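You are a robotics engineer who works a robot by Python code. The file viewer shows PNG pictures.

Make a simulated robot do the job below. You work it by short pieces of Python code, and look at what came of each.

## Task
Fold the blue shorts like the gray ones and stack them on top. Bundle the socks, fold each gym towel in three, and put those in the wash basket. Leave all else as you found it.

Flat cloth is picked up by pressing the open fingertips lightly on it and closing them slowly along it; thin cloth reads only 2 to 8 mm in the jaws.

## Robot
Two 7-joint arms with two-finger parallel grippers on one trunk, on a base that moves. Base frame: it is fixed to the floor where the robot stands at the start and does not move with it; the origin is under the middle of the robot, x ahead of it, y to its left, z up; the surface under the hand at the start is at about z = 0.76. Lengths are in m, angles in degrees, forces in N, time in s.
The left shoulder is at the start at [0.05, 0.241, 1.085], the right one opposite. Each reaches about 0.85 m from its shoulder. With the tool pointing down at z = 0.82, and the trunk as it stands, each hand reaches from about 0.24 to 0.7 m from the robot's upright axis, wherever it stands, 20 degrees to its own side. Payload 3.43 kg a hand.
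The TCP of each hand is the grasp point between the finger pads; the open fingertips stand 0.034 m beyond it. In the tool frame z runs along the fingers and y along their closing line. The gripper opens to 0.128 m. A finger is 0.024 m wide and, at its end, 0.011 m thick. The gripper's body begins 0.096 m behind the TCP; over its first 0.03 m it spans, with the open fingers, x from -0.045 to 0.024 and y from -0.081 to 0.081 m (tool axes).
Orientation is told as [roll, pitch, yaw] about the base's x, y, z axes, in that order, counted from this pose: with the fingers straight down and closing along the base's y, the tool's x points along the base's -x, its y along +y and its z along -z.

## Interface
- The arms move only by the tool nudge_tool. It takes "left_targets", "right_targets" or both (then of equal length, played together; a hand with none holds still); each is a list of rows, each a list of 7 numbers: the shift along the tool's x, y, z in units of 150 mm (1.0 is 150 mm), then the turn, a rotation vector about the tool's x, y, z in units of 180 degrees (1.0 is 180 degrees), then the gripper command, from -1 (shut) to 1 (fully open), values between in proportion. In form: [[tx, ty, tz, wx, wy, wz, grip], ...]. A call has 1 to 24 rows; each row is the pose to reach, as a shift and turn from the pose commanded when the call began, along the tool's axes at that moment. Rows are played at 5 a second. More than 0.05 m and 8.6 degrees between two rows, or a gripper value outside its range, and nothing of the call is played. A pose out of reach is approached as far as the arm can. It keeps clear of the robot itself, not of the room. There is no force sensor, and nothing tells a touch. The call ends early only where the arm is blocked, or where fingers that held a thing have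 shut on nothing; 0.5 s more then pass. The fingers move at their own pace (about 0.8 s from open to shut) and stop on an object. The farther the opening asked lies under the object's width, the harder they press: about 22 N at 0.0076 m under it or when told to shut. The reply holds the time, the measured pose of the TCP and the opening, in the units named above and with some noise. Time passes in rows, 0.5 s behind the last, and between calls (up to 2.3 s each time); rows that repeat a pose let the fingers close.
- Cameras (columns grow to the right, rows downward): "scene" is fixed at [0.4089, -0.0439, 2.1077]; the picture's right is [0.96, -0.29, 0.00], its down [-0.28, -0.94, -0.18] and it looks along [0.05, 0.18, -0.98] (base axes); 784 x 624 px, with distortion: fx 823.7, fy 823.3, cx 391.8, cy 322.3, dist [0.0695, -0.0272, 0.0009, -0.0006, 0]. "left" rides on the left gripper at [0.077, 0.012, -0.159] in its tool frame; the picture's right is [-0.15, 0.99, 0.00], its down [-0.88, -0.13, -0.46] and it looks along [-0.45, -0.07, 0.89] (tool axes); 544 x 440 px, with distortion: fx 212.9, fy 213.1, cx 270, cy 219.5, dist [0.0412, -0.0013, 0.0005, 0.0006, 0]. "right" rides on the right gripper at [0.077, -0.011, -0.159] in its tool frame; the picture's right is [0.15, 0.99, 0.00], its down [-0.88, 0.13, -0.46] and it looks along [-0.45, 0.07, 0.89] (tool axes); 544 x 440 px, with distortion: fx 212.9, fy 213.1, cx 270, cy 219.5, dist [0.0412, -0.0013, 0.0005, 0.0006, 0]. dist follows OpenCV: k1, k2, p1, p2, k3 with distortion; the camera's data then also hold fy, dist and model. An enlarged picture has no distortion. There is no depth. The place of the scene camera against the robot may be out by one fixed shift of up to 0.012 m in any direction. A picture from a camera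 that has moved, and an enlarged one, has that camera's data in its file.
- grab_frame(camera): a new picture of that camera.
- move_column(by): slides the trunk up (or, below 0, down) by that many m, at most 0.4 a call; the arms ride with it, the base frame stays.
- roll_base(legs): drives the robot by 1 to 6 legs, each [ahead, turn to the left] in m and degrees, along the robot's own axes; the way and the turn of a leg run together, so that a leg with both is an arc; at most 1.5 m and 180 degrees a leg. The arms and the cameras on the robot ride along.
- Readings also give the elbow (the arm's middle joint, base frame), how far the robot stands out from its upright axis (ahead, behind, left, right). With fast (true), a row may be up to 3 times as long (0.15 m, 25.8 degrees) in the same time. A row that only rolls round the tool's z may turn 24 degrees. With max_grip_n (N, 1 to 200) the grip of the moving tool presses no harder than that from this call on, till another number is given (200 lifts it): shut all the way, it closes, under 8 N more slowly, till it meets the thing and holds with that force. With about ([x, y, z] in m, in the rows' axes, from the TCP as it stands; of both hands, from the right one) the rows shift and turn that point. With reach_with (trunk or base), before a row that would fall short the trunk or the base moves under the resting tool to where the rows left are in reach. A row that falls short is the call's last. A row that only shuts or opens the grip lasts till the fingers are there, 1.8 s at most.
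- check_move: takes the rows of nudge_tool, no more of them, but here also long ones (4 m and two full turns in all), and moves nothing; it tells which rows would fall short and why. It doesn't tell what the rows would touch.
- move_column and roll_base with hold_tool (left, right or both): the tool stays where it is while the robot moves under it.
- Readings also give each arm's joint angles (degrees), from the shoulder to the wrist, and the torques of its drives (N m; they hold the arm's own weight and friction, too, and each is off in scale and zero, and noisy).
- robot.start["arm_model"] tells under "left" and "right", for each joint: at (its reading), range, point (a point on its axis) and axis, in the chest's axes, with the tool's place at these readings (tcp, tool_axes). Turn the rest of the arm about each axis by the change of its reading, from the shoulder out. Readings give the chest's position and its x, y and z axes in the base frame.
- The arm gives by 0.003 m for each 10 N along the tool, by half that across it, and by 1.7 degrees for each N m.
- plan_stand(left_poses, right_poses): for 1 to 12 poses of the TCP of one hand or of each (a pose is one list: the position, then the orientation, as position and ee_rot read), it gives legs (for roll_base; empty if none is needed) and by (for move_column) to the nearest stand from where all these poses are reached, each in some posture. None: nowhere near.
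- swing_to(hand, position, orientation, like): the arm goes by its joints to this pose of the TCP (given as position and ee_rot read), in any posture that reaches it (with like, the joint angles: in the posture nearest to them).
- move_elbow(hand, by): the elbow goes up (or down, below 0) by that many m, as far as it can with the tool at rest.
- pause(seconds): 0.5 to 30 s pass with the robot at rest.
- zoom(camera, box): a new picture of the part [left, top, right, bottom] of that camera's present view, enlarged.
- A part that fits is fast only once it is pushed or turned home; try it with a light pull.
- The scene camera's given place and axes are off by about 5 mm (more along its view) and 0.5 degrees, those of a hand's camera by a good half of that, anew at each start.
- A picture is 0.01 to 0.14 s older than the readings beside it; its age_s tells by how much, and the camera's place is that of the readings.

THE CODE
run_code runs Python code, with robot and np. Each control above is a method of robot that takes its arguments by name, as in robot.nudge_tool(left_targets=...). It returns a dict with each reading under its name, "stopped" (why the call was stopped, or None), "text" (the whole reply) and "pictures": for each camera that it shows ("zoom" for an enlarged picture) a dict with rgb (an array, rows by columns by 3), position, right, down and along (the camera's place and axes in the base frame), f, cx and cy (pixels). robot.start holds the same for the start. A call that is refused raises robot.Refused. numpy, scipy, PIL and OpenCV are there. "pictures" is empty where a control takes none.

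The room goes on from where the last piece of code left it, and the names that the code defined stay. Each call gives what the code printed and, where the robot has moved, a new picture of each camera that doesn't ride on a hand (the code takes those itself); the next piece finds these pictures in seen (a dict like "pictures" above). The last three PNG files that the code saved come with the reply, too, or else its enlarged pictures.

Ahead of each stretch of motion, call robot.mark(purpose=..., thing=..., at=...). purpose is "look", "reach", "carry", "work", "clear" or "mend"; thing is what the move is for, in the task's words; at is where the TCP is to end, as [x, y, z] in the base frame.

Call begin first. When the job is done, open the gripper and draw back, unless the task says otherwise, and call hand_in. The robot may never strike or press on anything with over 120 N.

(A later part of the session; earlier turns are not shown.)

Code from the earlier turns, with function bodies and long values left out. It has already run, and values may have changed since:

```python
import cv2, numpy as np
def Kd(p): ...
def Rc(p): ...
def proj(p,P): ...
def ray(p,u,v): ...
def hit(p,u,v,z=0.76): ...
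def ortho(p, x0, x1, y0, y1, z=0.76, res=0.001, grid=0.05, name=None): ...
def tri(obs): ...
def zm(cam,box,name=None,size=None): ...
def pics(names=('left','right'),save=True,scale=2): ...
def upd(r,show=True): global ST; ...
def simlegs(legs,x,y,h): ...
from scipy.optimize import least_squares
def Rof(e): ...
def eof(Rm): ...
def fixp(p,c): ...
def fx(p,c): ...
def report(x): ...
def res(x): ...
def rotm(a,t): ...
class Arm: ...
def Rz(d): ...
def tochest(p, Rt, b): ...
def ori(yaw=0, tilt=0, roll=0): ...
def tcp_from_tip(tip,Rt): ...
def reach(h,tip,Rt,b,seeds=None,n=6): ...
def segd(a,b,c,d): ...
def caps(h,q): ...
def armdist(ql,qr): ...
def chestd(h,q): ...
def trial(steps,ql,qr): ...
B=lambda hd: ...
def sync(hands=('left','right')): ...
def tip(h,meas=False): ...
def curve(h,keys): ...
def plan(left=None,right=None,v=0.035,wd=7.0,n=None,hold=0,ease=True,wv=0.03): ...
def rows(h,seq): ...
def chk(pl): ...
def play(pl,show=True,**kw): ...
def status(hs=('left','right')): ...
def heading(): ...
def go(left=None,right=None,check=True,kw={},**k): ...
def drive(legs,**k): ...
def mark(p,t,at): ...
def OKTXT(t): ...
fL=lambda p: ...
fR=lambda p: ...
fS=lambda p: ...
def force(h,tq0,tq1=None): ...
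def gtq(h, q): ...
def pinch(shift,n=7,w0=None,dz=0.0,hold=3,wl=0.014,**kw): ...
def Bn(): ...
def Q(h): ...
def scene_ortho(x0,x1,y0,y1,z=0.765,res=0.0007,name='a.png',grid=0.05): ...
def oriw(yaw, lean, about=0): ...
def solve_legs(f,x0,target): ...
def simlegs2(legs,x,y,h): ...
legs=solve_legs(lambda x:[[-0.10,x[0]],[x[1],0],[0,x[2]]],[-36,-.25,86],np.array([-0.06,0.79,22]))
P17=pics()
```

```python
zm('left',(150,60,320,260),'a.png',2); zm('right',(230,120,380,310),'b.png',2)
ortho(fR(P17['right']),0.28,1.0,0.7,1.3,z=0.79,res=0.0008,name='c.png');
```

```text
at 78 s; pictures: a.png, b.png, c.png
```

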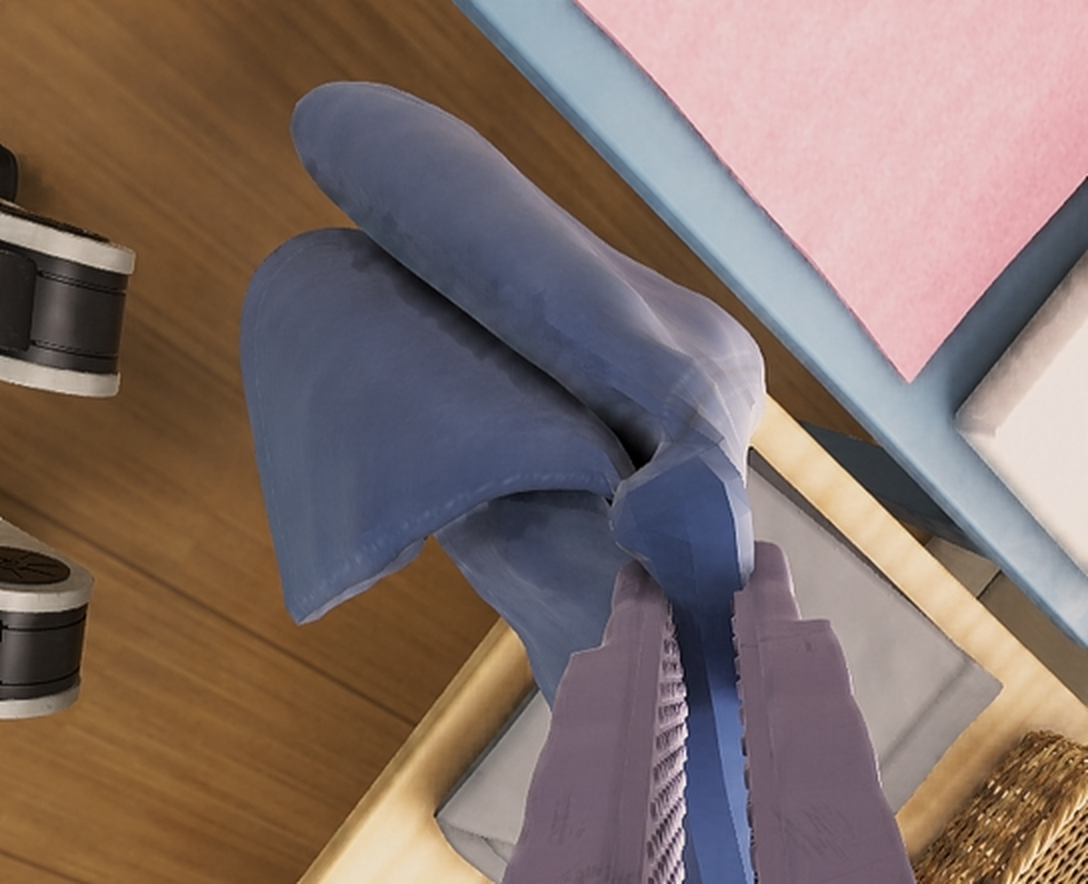

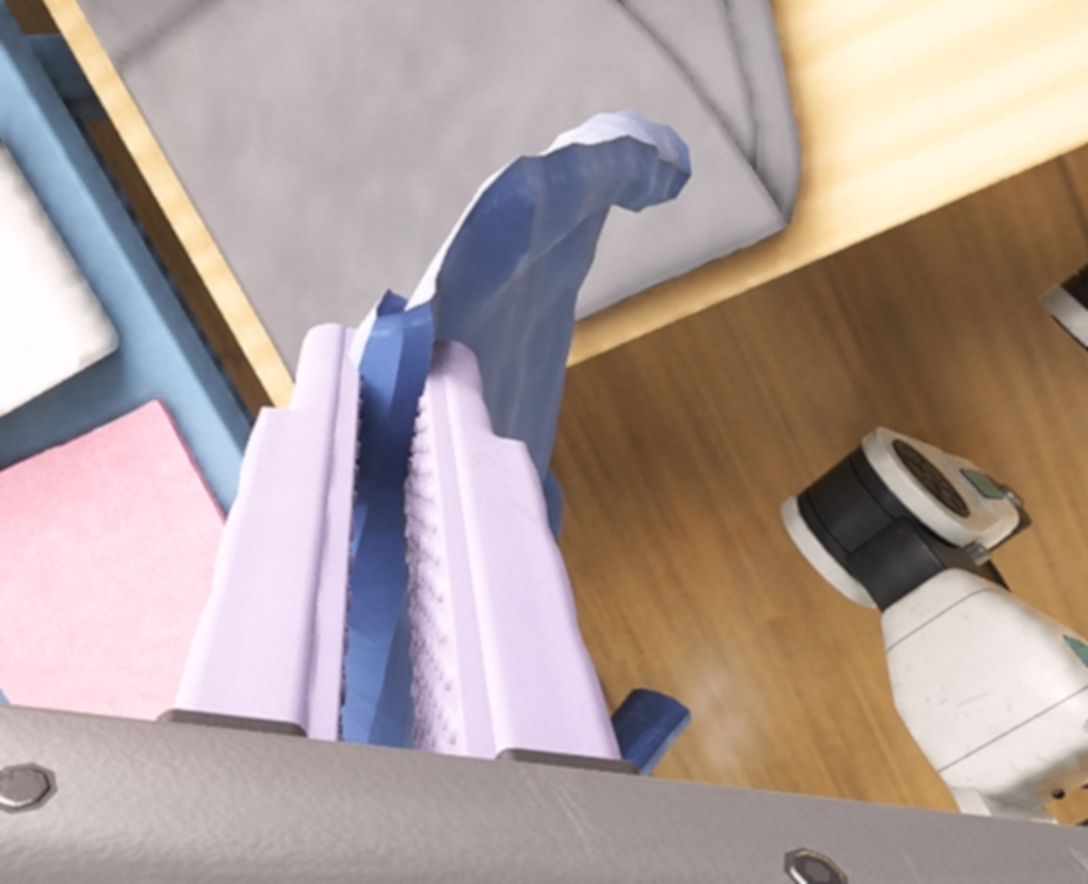

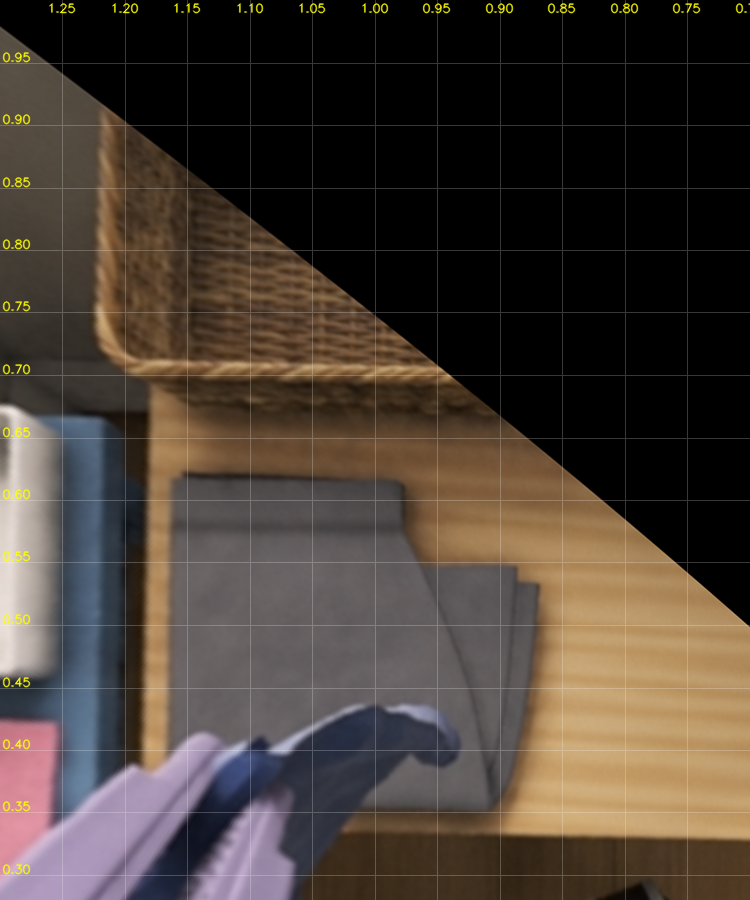

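```python
hd=heading(); ax=hd+28.1
tl,tr=tip('left'),tip('right')
mark('mend','blue shorts',[tl[0],tl[1],1.21])
go(left=[(tl+[0,0,0.10],oriw(-90+ax,35,ax),0)],right=[(tr+[0,0,0.10],oriw(90+ax,35,ax),0)],v=0.03,kw=dict(max_grip_n=200))
legs=[[0.10,-46]]; print(simlegs2(legs,*Bn()[:3]))
mark('mend','blue shorts',[0.46,0.79,1.21])
drive(legs)
P18=pics()
```

```text
left tip [0.2478 1.1049 1.1841] err mm [-0.1 -0.6 -0.1] rot [35.1, 0.0, -40.7] w 0.0099 q [149, 31, -93, 104, 110, -110, 6] tq [8.69, 0.1, 3.21, -4.69, -0.87, -0.24, -0.09]
right tip [0.4071 0.9689 1.1858] err mm [-0.1 -0.2  0.9] rot [-34.9, -0.1, 139.4] w 0.0096 q [120, 19, -68, 85, 94, -97, -47] tq [12.36, 0.83, 5.7, -2.09, -0.54, 0.33, 0.0]
t 79.7 chest [-0.0602, 0.7951, 1.0859] hd 21.3
[  0.037093     0.79221241 -24.7       ]
stopped None
left tip [0.4735 0.783  1.1843] err mm [0. 0. 0.] rot [35.1, -0.1, -87.2] w 0.0102 q [149, 31, -93, 104, 110, -110, 6] tq [8.65, -0.23, 3.32, -4.52, -0.85, -0.04, -0.07]
right tip [0.4853 0.5742 1.1846] err mm [0. 0. 0.] rot [-34.8, 0.0, 93.0] w 0.01 q [120, 19, -68, 85, 94, -97, -47] tq [12.65, 0.96, 5.38, -2.04, -0.54, 0.34, 0.08]
t 82.6 chest [0.0369, 0.7923, 1.086] hd -25.1
at 83 s; pictures: scene, left.png, right.png
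```

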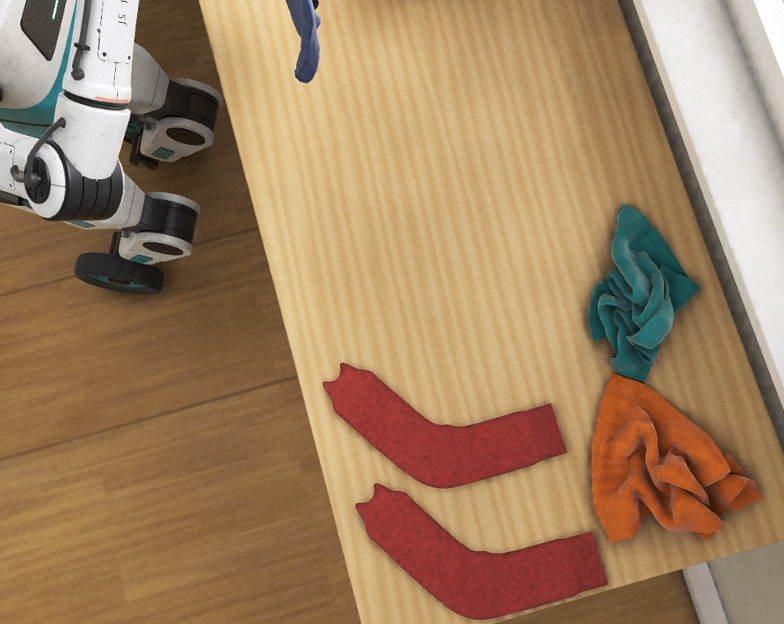

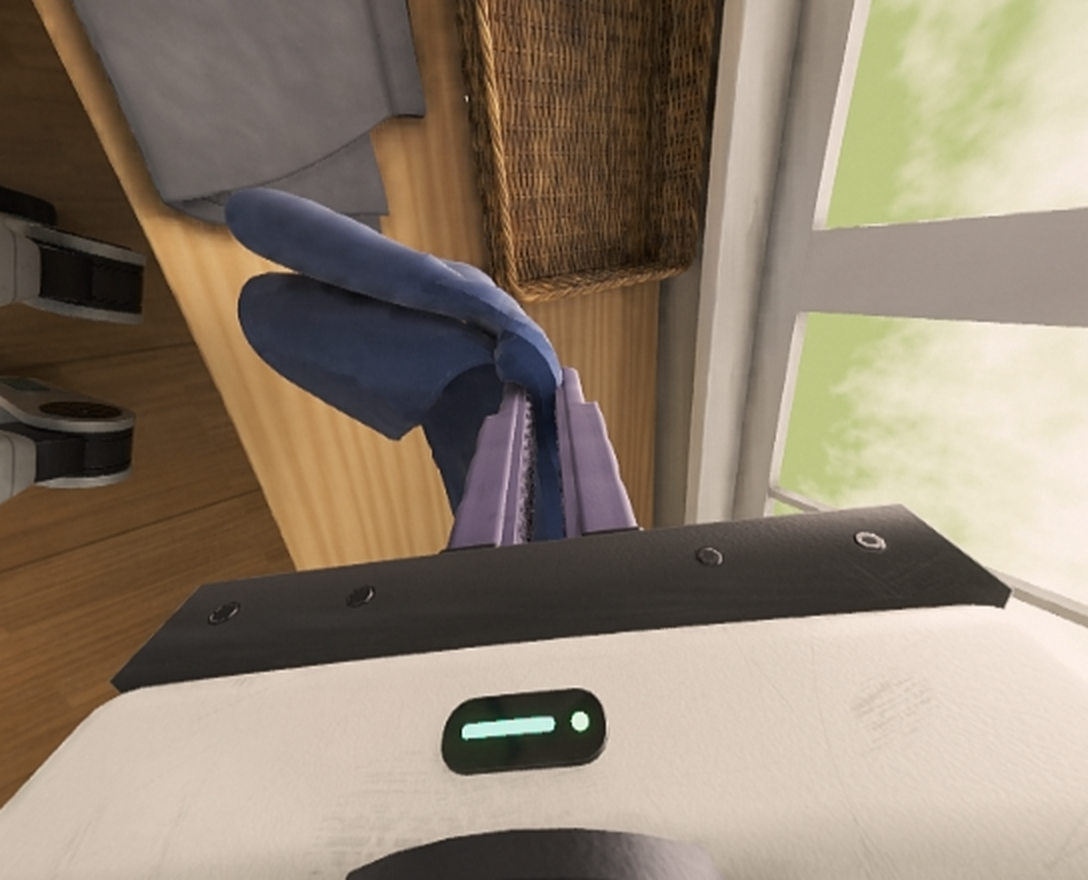

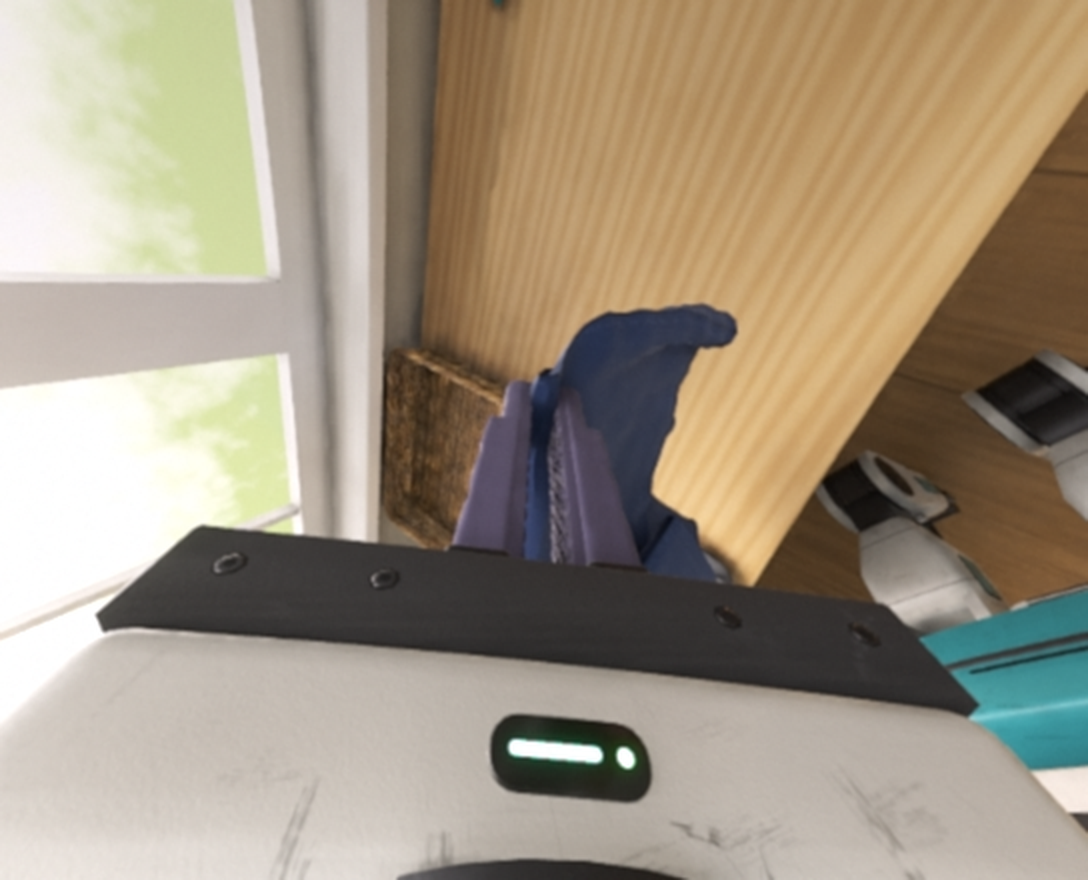

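```python
def pair(c,z,a,lean,sep=0.21,w=0):
    d=Rz(a)@[0,sep/2,0]; c=np.array([c[0],c[1],z])
    return (c+d,oriw(-90+a,lean,a),w),(c-d,oriw(90+a,lean,a),w)
K=[pair((0.41,0.615),1.12,-12,25),pair((0.50,0.59),1.01,-12,25),pair((0.62,0.565),0.88,-12,30),pair((0.705,0.545),0.805,-12,35)]
Lk=[k[0] for k in K];Rk=[k[1] for k in K]
trial([(Bn(),l[:2],r[:2]) for l,r in zip(Lk,Rk)],Q('left'),Q('right'))
pl=plan(Lk,Rk,v=0.03); chk(pl)
```

```text
hd -25.1 L [0.43 0.72 1.12] [ 141   27  -90  107  115 -100    2] 0.0 R [0.39 0.51 1.12] [ 120   33  -70  104  102 -105  -28] 0.0 (np.float64(0.12), 'bar', 'bar') (np.float64(0.077), 'fore') (np.float64(0.133), 'fore') span 0.21
hd -25.1 L [0.52 0.69 1.01] [ 127   29 -101  108   98  -88   -1] 0.0 R [0.48 0.49 1.01] [107  31 -80 100  87 -92 -34] 0.0 (np.float64(0.12), 'bar', 'bar') (np.float64(0.15), 'fore') (np.float64(0.196), 'fore') span 0.21
hd -25.1 L [0.64 0.67 0.88] [ 111   27 -113   96   77  -71   -5] 0.0 R [0.6  0.46 0.88] [ 93  22 -89  81  70 -72 -41] 0.0 (np.float64(0.12), 'bar', 'bar') (np.float64(0.211), 'fore') (np.float64(0.222), 'fore') span 0.21
hd -25.1 L [0.73 0.65 0.8 ] [ 100   21 -118   77   68  -58   -9] 0.0 R [0.68 0.44 0.8 ] [ 85  10 -92  55  66 -56 -51] 0.0 (np.float64(0.12), 'bar', 'bar') (np.float64(0.22), 'fore') (np.float64(0.198), 'fore') span 0.21
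21 rows: every row is in reach
at 86 s; pictures: scene
```

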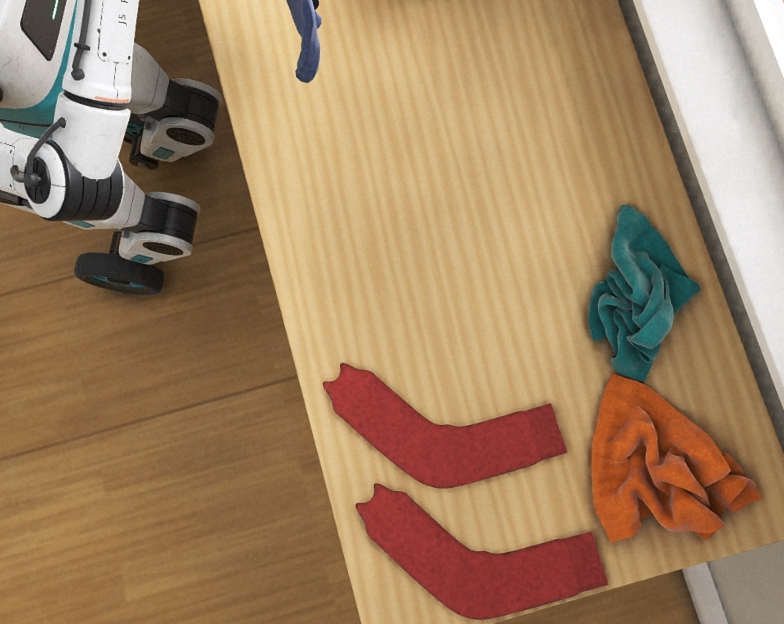

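```python
mark('mend','blue shorts',[0.71,0.65,0.833])
play(pl)
P19=pics()
```

```text
left tip [0.7269 0.6475 0.8049] err mm [ 0.1 -0.2 -0.1] rot [35.0, 0.1, -101.8] w 0.0103 q [99, 21, -116, 77, 67, -59, -9] tq [17.48, 0.74, 4.35, -2.06, -0.66, 0.29, 0.02]
right tip [0.6826 0.4416 0.8049] err mm [-0.6 -0.7 -0.1] rot [-34.8, 0.2, 78.1] w 0.0102 q [85, 10, -94, 54, 67, -55, -50] tq [17.57, 0.23, 5.7, 0.35, -0.45, 0.52, 0.06]
t 90.5 chest [0.0368, 0.7917, 1.0855] hd -25.2
at 91 s; pictures: scene, left.png, right.png
```

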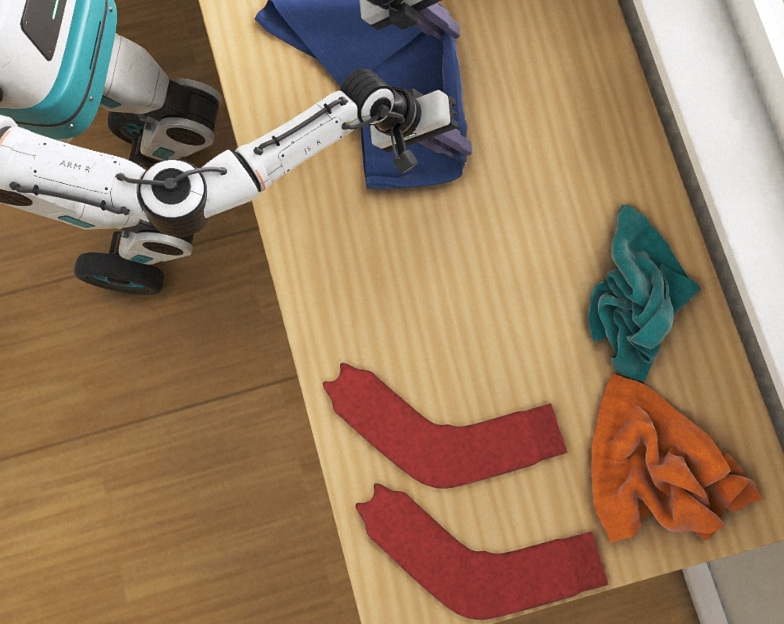

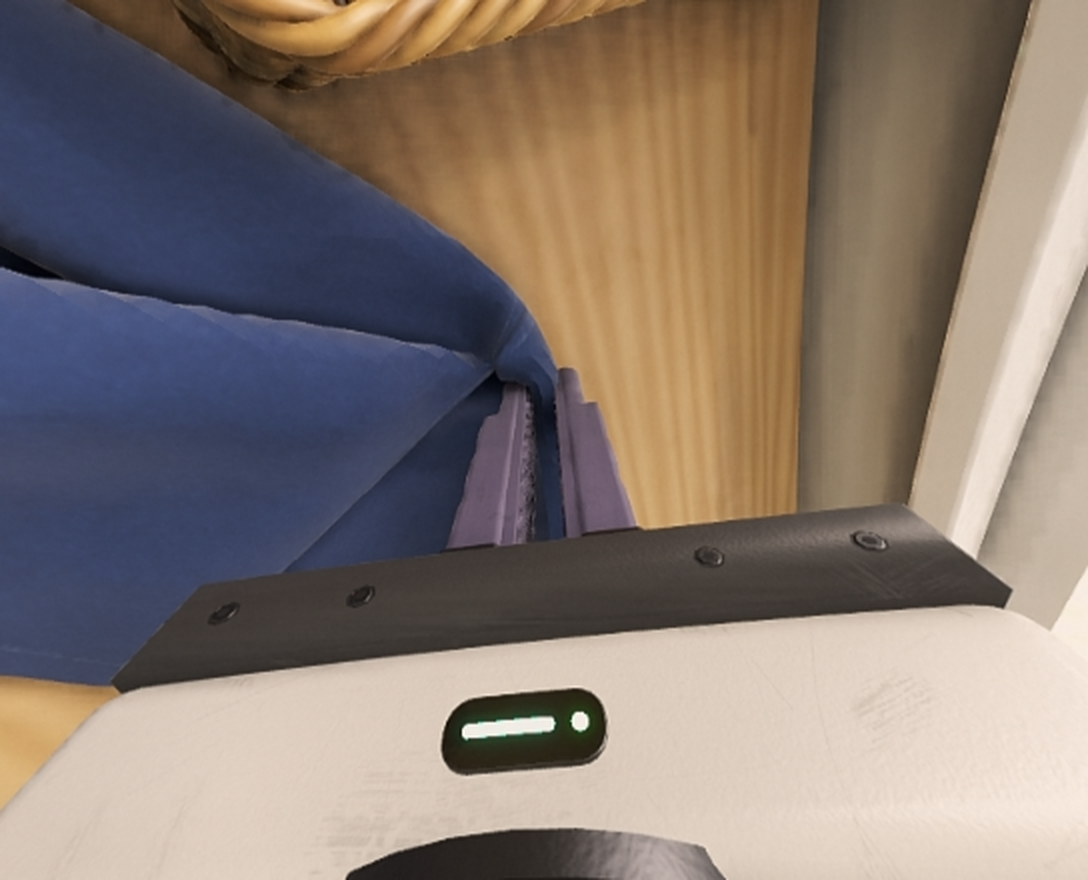

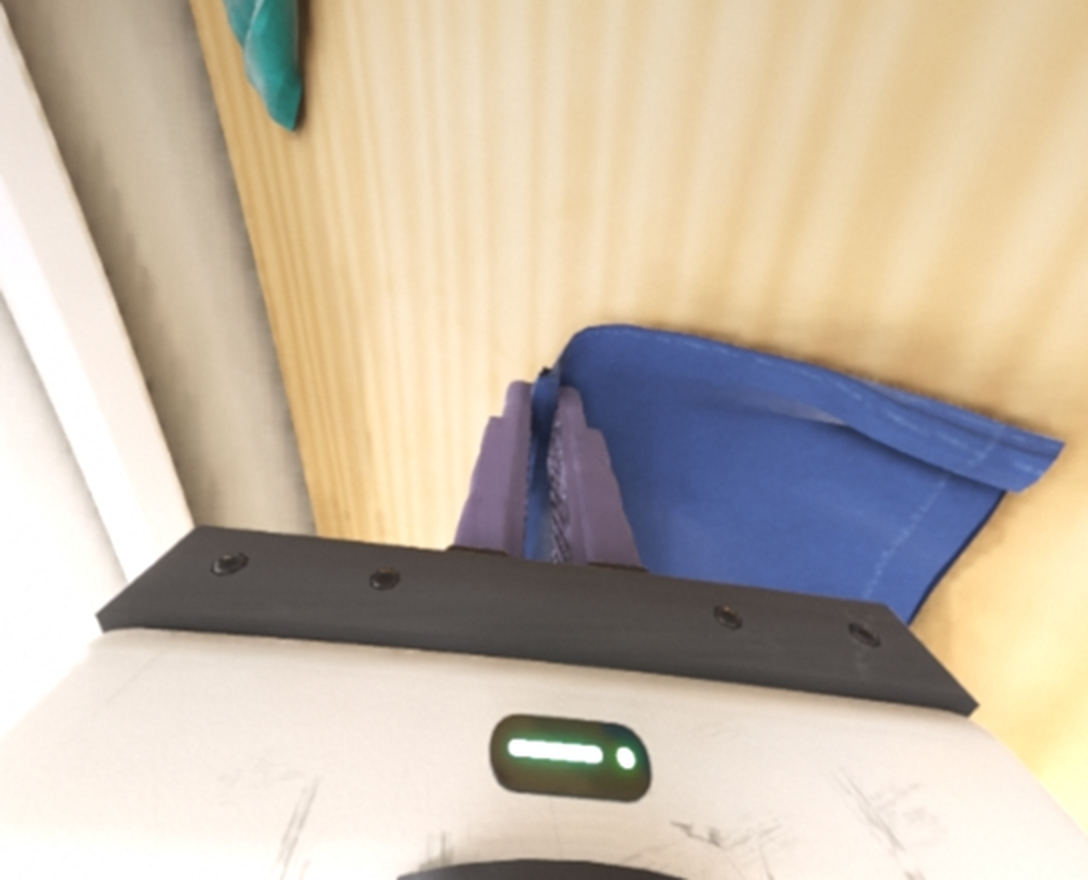

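```python
scene_ortho(0.3,0.85,0.25,0.9,z=0.775,res=0.0006)
zm('scene',(240,0,480,200),'b.png',1.3);
```

```text
at 91 s; pictures: a.png, b.png
```

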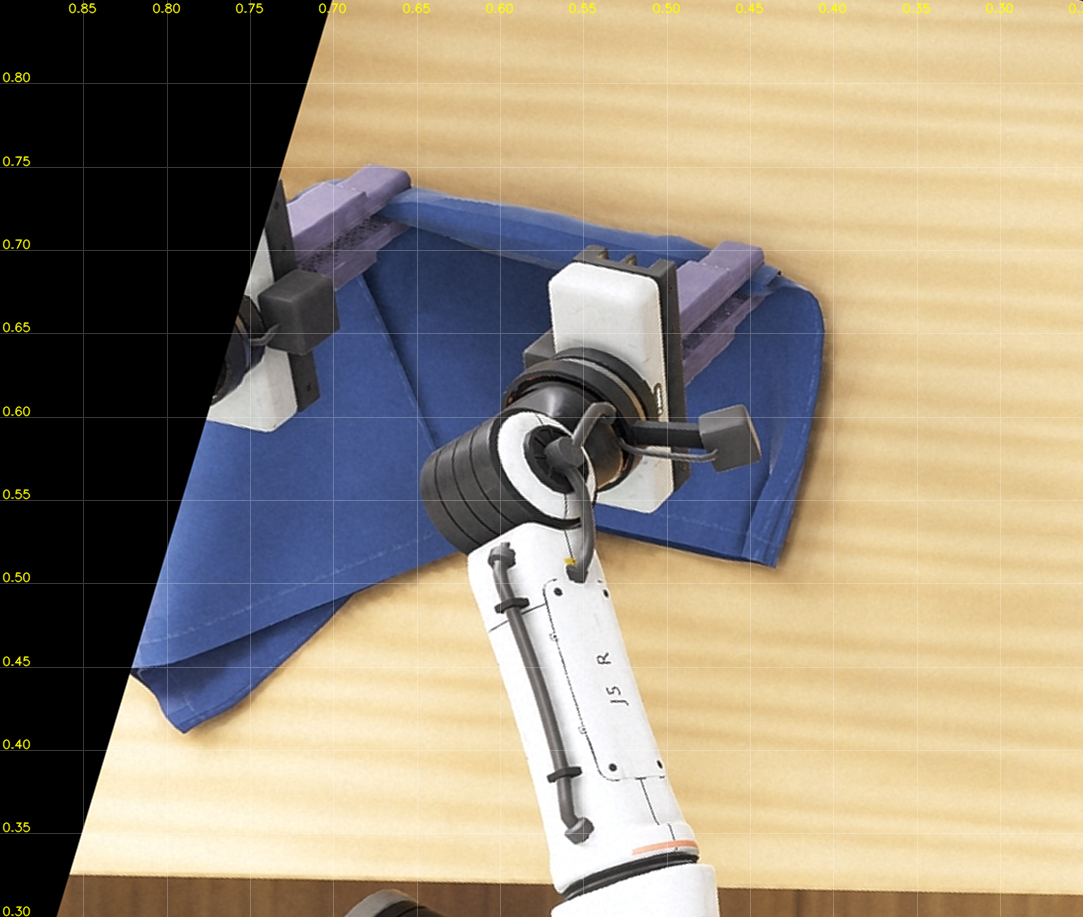

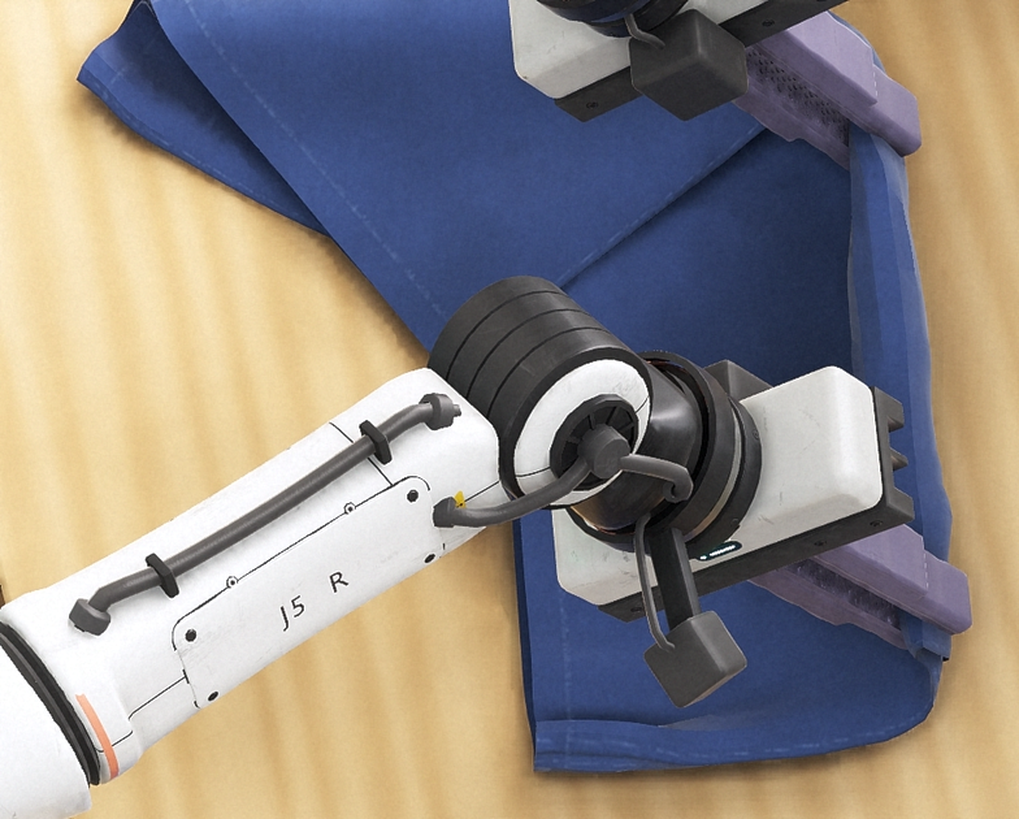

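```python
K=[pair((0.66,0.55),0.92,-12,35),pair((0.635,0.54),1.12,-10,42),pair((0.655,0.53),1.08,-8,42),pair((0.56,0.51),0.98,-6,35),pair((0.46,0.50),0.88,-5,28),pair((0.385,0.50),0.80,-5,25)]
Lk=[k[0] for k in K];Rk=[k[1] for k in K]
trial([(Bn(),l[:2],r[:2]) for l,r in zip(Lk,Rk)],Q('left'),Q('right'))
pl=plan(Lk,Rk,v=0.035); r=chk(pl)
if OKTXT(r['text']):
    mark('mend','blue shorts',[0.38,0.605,0.83])
    play(pl); P20=pics(); scene_ortho(0.3,0.85,0.25,0.9,z=0.775,res=0.0006)
```

```text
hd -25.2 L [0.68 0.65 0.92] [ 112   25 -111   89   75  -71   -9] 0.0 R [0.64 0.45 0.92] [ 96  19 -90  73  71 -68 -45] 0.0 (np.float64(0.12), 'bar', 'bar') (np.float64(0.212), 'fore') (np.float64(0.215), 'fore') span 0.21
hd -25.2 L [0.65 0.64 1.12] [ 129   20 -102   82   85  -86  -16] 0.0 R [0.62 0.44 1.12] [112  21 -81  70  80 -79 -54] 0.0 (np.float64(0.12), 'bar', 'bar') (np.float64(0.166), 'fore') (np.float64(0.203), 'fore') span 0.21
hd -25.2 L [0.67 0.63 1.08] [ 125   18 -105   81   82  -83  -12] 0.0 R [0.64 0.43 1.08] [108  20 -82  67  78 -73 -58] 0.0 (np.float64(0.12), 'bar', 'bar') (np.float64(0.174), 'fore') (np.float64(0.209), 'fore') span 0.21
hd -25.2 L [0.57 0.61 0.98] [ 121   14 -105   95   84  -85    8] 0.0 R [0.55 0.41 0.98] [102  38 -85  93  79 -73 -52] 0.0 (np.float64(0.12), 'bar', 'bar') (np.float64(0.165), 'fore') (np.float64(0.236), 'fore') span 0.21
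hd -25.2 L [0.47 0.6  0.88] [ 114    7 -107  104   84  -83   27] 0.0 R [0.45 0.4  0.88] [ 95  52 -90 112  76 -71 -48] 0.0 (np.float64(0.12), 'bar', 'bar') (np.float64(0.156), 'fore') (np.float64(0.224), 'fore') span 0.21
hd -25.2 L [0.39 0.6  0.8 ] [ 106   -2 -110  109   79  -81   41] 0.0 R [0.38 0.4  0.8 ] [ 87  63 -95 124  67 -66 -44] 0.0 (np.float64(0.12), 'bar', 'bar') (np.float64(0.111), 'fore') (np.float64(0.196), 'fore') span 0.21
24 rows: every row is in reach
left tip [0.3944 0.6037 0.7994] err mm [ 0.3 -0.9 -0.6] rot [24.8, -0.1, -95.0] w 0.0103 q [107, -2, -111, 108, 80, -80, 41] tq [11.24, 2.27, 4.62, -0.73, -0.25, -0.09, -0.08]
right tip [0.3751 0.3949 0.7993] err mm [-0.7 -0.5 -0.7] rot [-25.0, -0.1, 85.0] w 0.01 q [87, 63, -96, 124, 67, -66, -44] tq [10.26, 0.04, 6.49, 0.53, -0.27, 0.07, 0.03]
t 96.0 chest [0.0369, 0.7919, 1.0862] hd -25.2
at 96 s; pictures: scene, left.png, right.png, a.png
```

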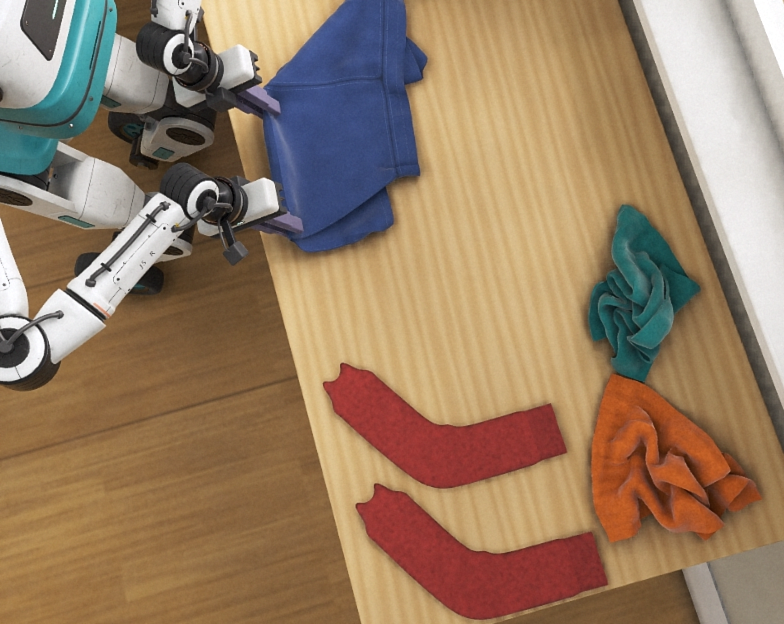

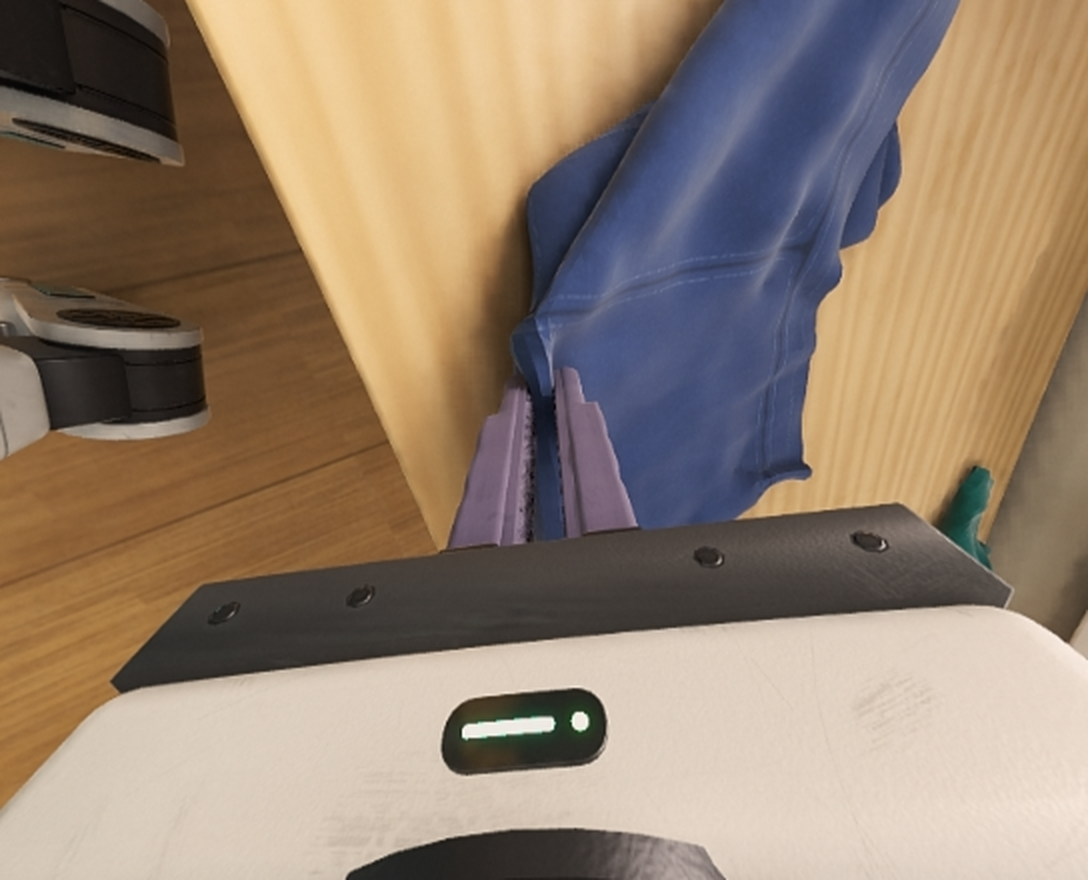

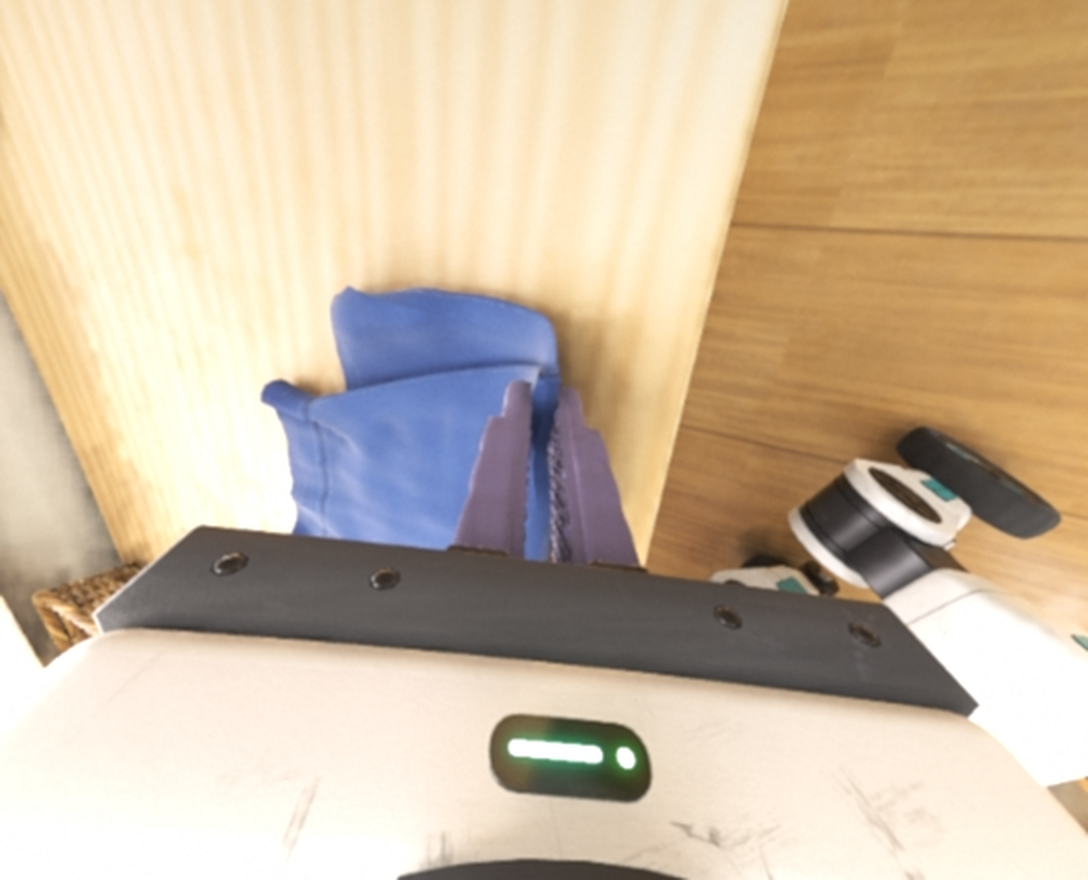

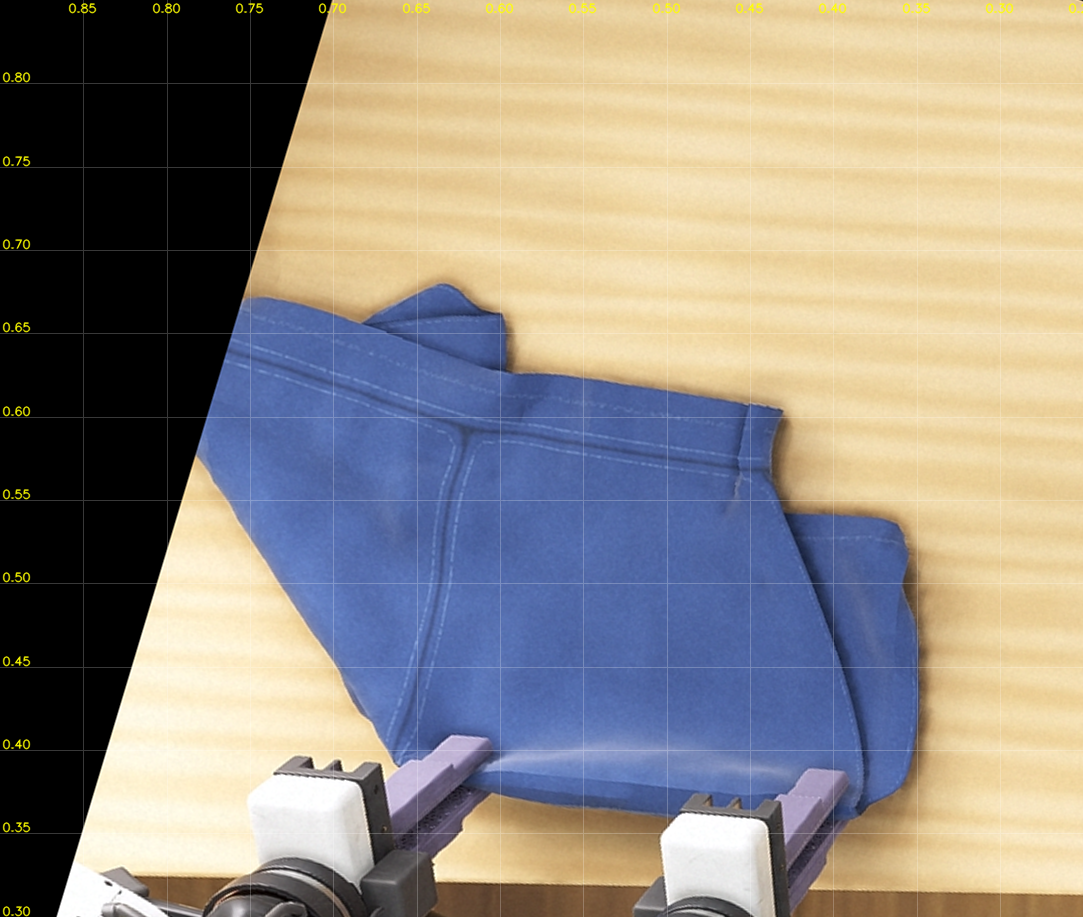

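```python
K=[pair((0.375,0.41),0.795,-8,25)]
mark('mend','blue shorts',[0.375,0.515,0.826])
go([k[0] for k in K],[k[1] for k in K],v=0.02)
K=[pair((0.375,0.41),0.80,-8,25,w=0.045),pair((0.355,0.415),0.86,-8,20,w=0.05)]
mark('clear','blue shorts',[0.36,0.52,0.89])
go([k[0] for k in K],[k[1] for k in K],v=0.025,wv=0.015)
scene_ortho(0.3,0.85,0.2,0.85,z=0.775,res=0.0006); P21=pics(('left',))
```

```text
left tip [0.3894 0.5136 0.7951] err mm [-0.3 -0.3  0.1] rot [24.9, -0.3, -98.0] w 0.0103 q [103, -14, -110, 87, 82, -79, 30] tq [12.75, 2.72, 4.54, -1.64, -0.52, -0.09, 0.03]
right tip [0.3599 0.306  0.7948] err mm [-0.5 -0.  -0.2] rot [-24.8, 0.0, 81.9] w 0.01 q [86, 72, -94, 116, 73, -62, -59] tq [10.12, 0.73, 6.53, 0.89, -0.4, 0.06, 0.04]
t 97.9 chest [0.0369, 0.7919, 1.086] hd -25.2
left tip [0.3701 0.5187 0.86  ] err mm [ 0.5 -0.3 -0. ] rot [20.1, 0.1, -98.1] w 0.0493 q [109, -11, -101, 88, 91, -85, 25] tq [11.95, 2.44, 4.67, -2.35, -0.35, -0.09, 0.01]
right tip [0.3399 0.3109 0.8601] err mm [-0.4 -0.2  0.1] rot [-20.2, -0.2, 81.9] w 0.049 q [96, 72, -92, 117, 84, -75, -62] tq [9.8, -0.79, 7.2, -0.03, -0.09, 0.24, 0.01]
t 104.9 chest [0.0369, 0.7918, 1.0856] hd -25.2
at 105 s; pictures: scene, a.png, left.png
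```

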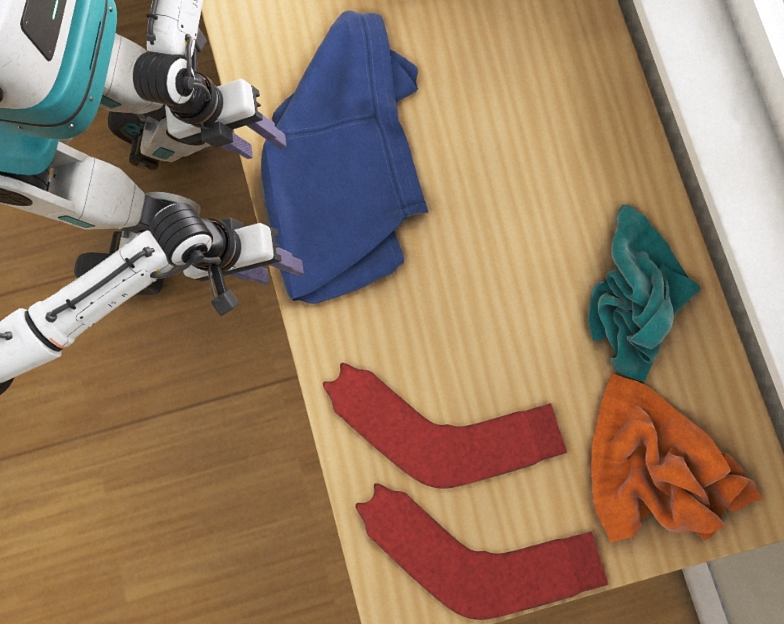

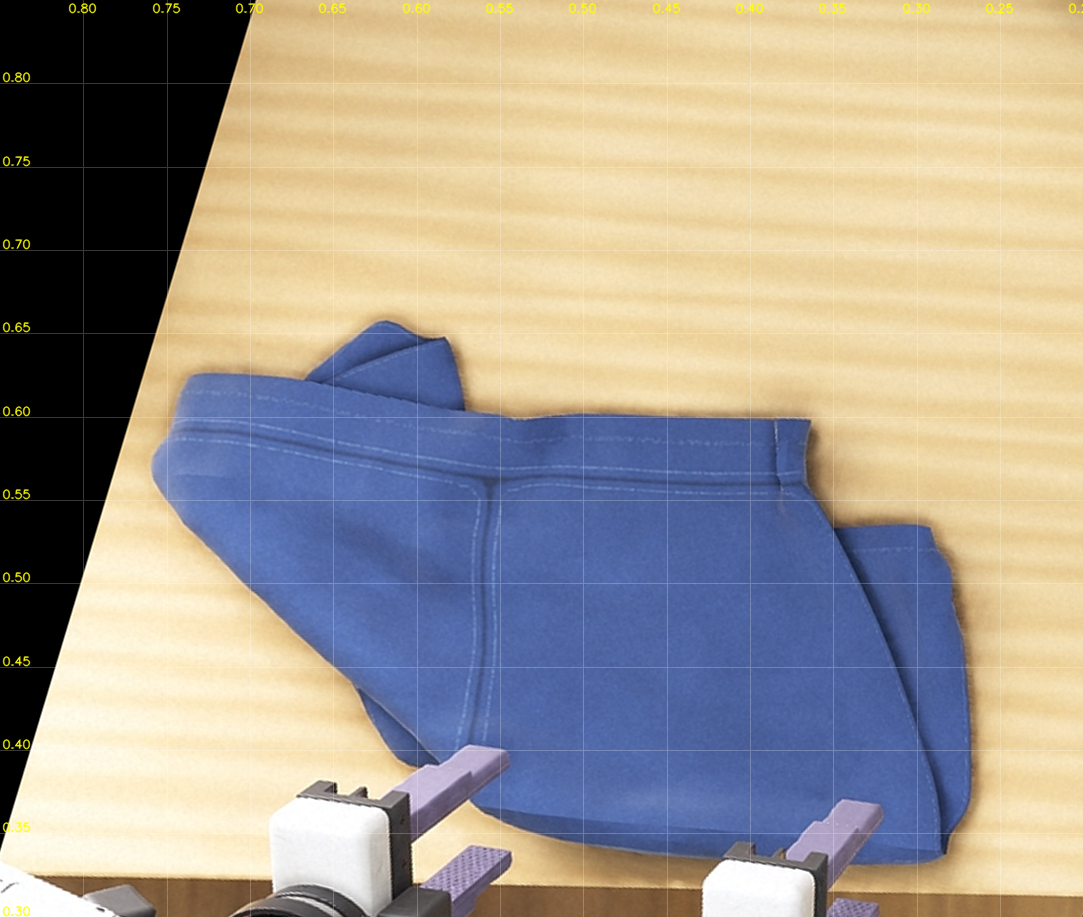

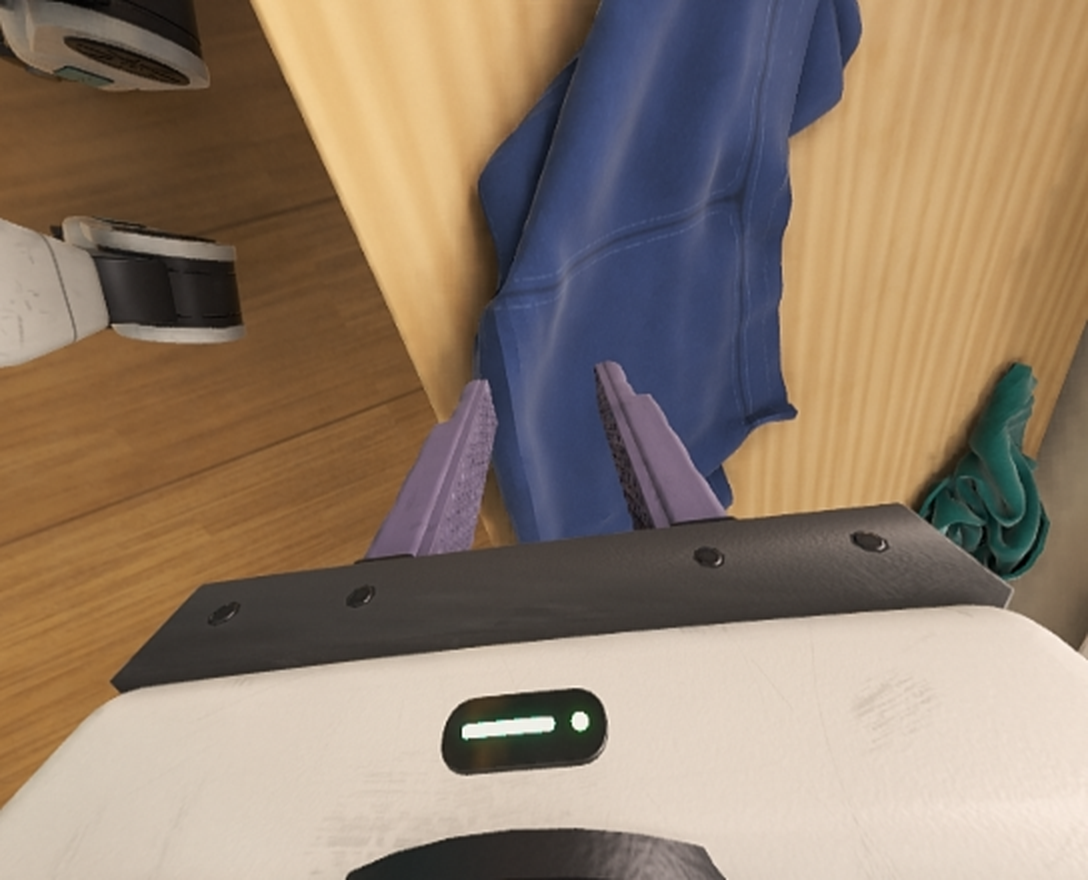

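```python
mark('mend','blue shorts, waistband',[0.60,0.718,0.80])
drive([[0.06,0]])
Lk=[((0.54,0.66,0.87),ori(-90),0.048),((0.603,0.718,0.81),ori(-90),0.048),((0.604,0.718,0.790),ori(-90),0.048)]
Rk=[((0.51,0.36,0.87),ori(88),0.048),((0.578,0.398,0.81),ori(90),0.048),((0.579,0.398,0.790),ori(90),0.048)]
go(Lk,Rk)
P22=pics()
```

```text
stopped None
left tip [0.4236 0.4936 0.8597] err mm [0. 0. 0.] rot [20.1, 0.1, -98.0] w 0.0493 q [108, -12, -101, 88, 91, -85, 25] tq [12.65, 2.68, 4.63, -1.97, -0.34, -0.08, -0.02]
right tip [0.394  0.2862 0.8596] err mm [0. 0. 0.] rot [-20.1, -0.2, 82.0] w 0.049 q [96, 72, -92, 117, 84, -75, -62] tq [9.07, -0.36, 6.58, 0.37, -0.22, 0.28, 0.05]
t 106.3 chest [0.0904, 0.7667, 1.0856] hd -25.1
left tip [0.6043 0.7184 0.7901] err mm [0.3 0.4 0.1] rot [0.0, 0.1, -90.3] w 0.0493 q [98, 36, -105, 95, 95, -79, -8] tq [14.72, -0.51, 5.15, -0.56, 0.09, 0.16, 0.06]
right tip [0.5796 0.3983 0.7903] err mm [0.6 0.3 0.3] rot [-0.1, 0.0, 90.0] w 0.049 q [89, 15, -94, 54, 92, -86, -76] tq [18.27, 0.52, 5.51, 0.52, 0.01, 0.04, 0.16]
t 109.0 chest [0.0903, 0.7669, 1.0849] hd -25.1
at 109 s; pictures: scene, left.png, right.png
```

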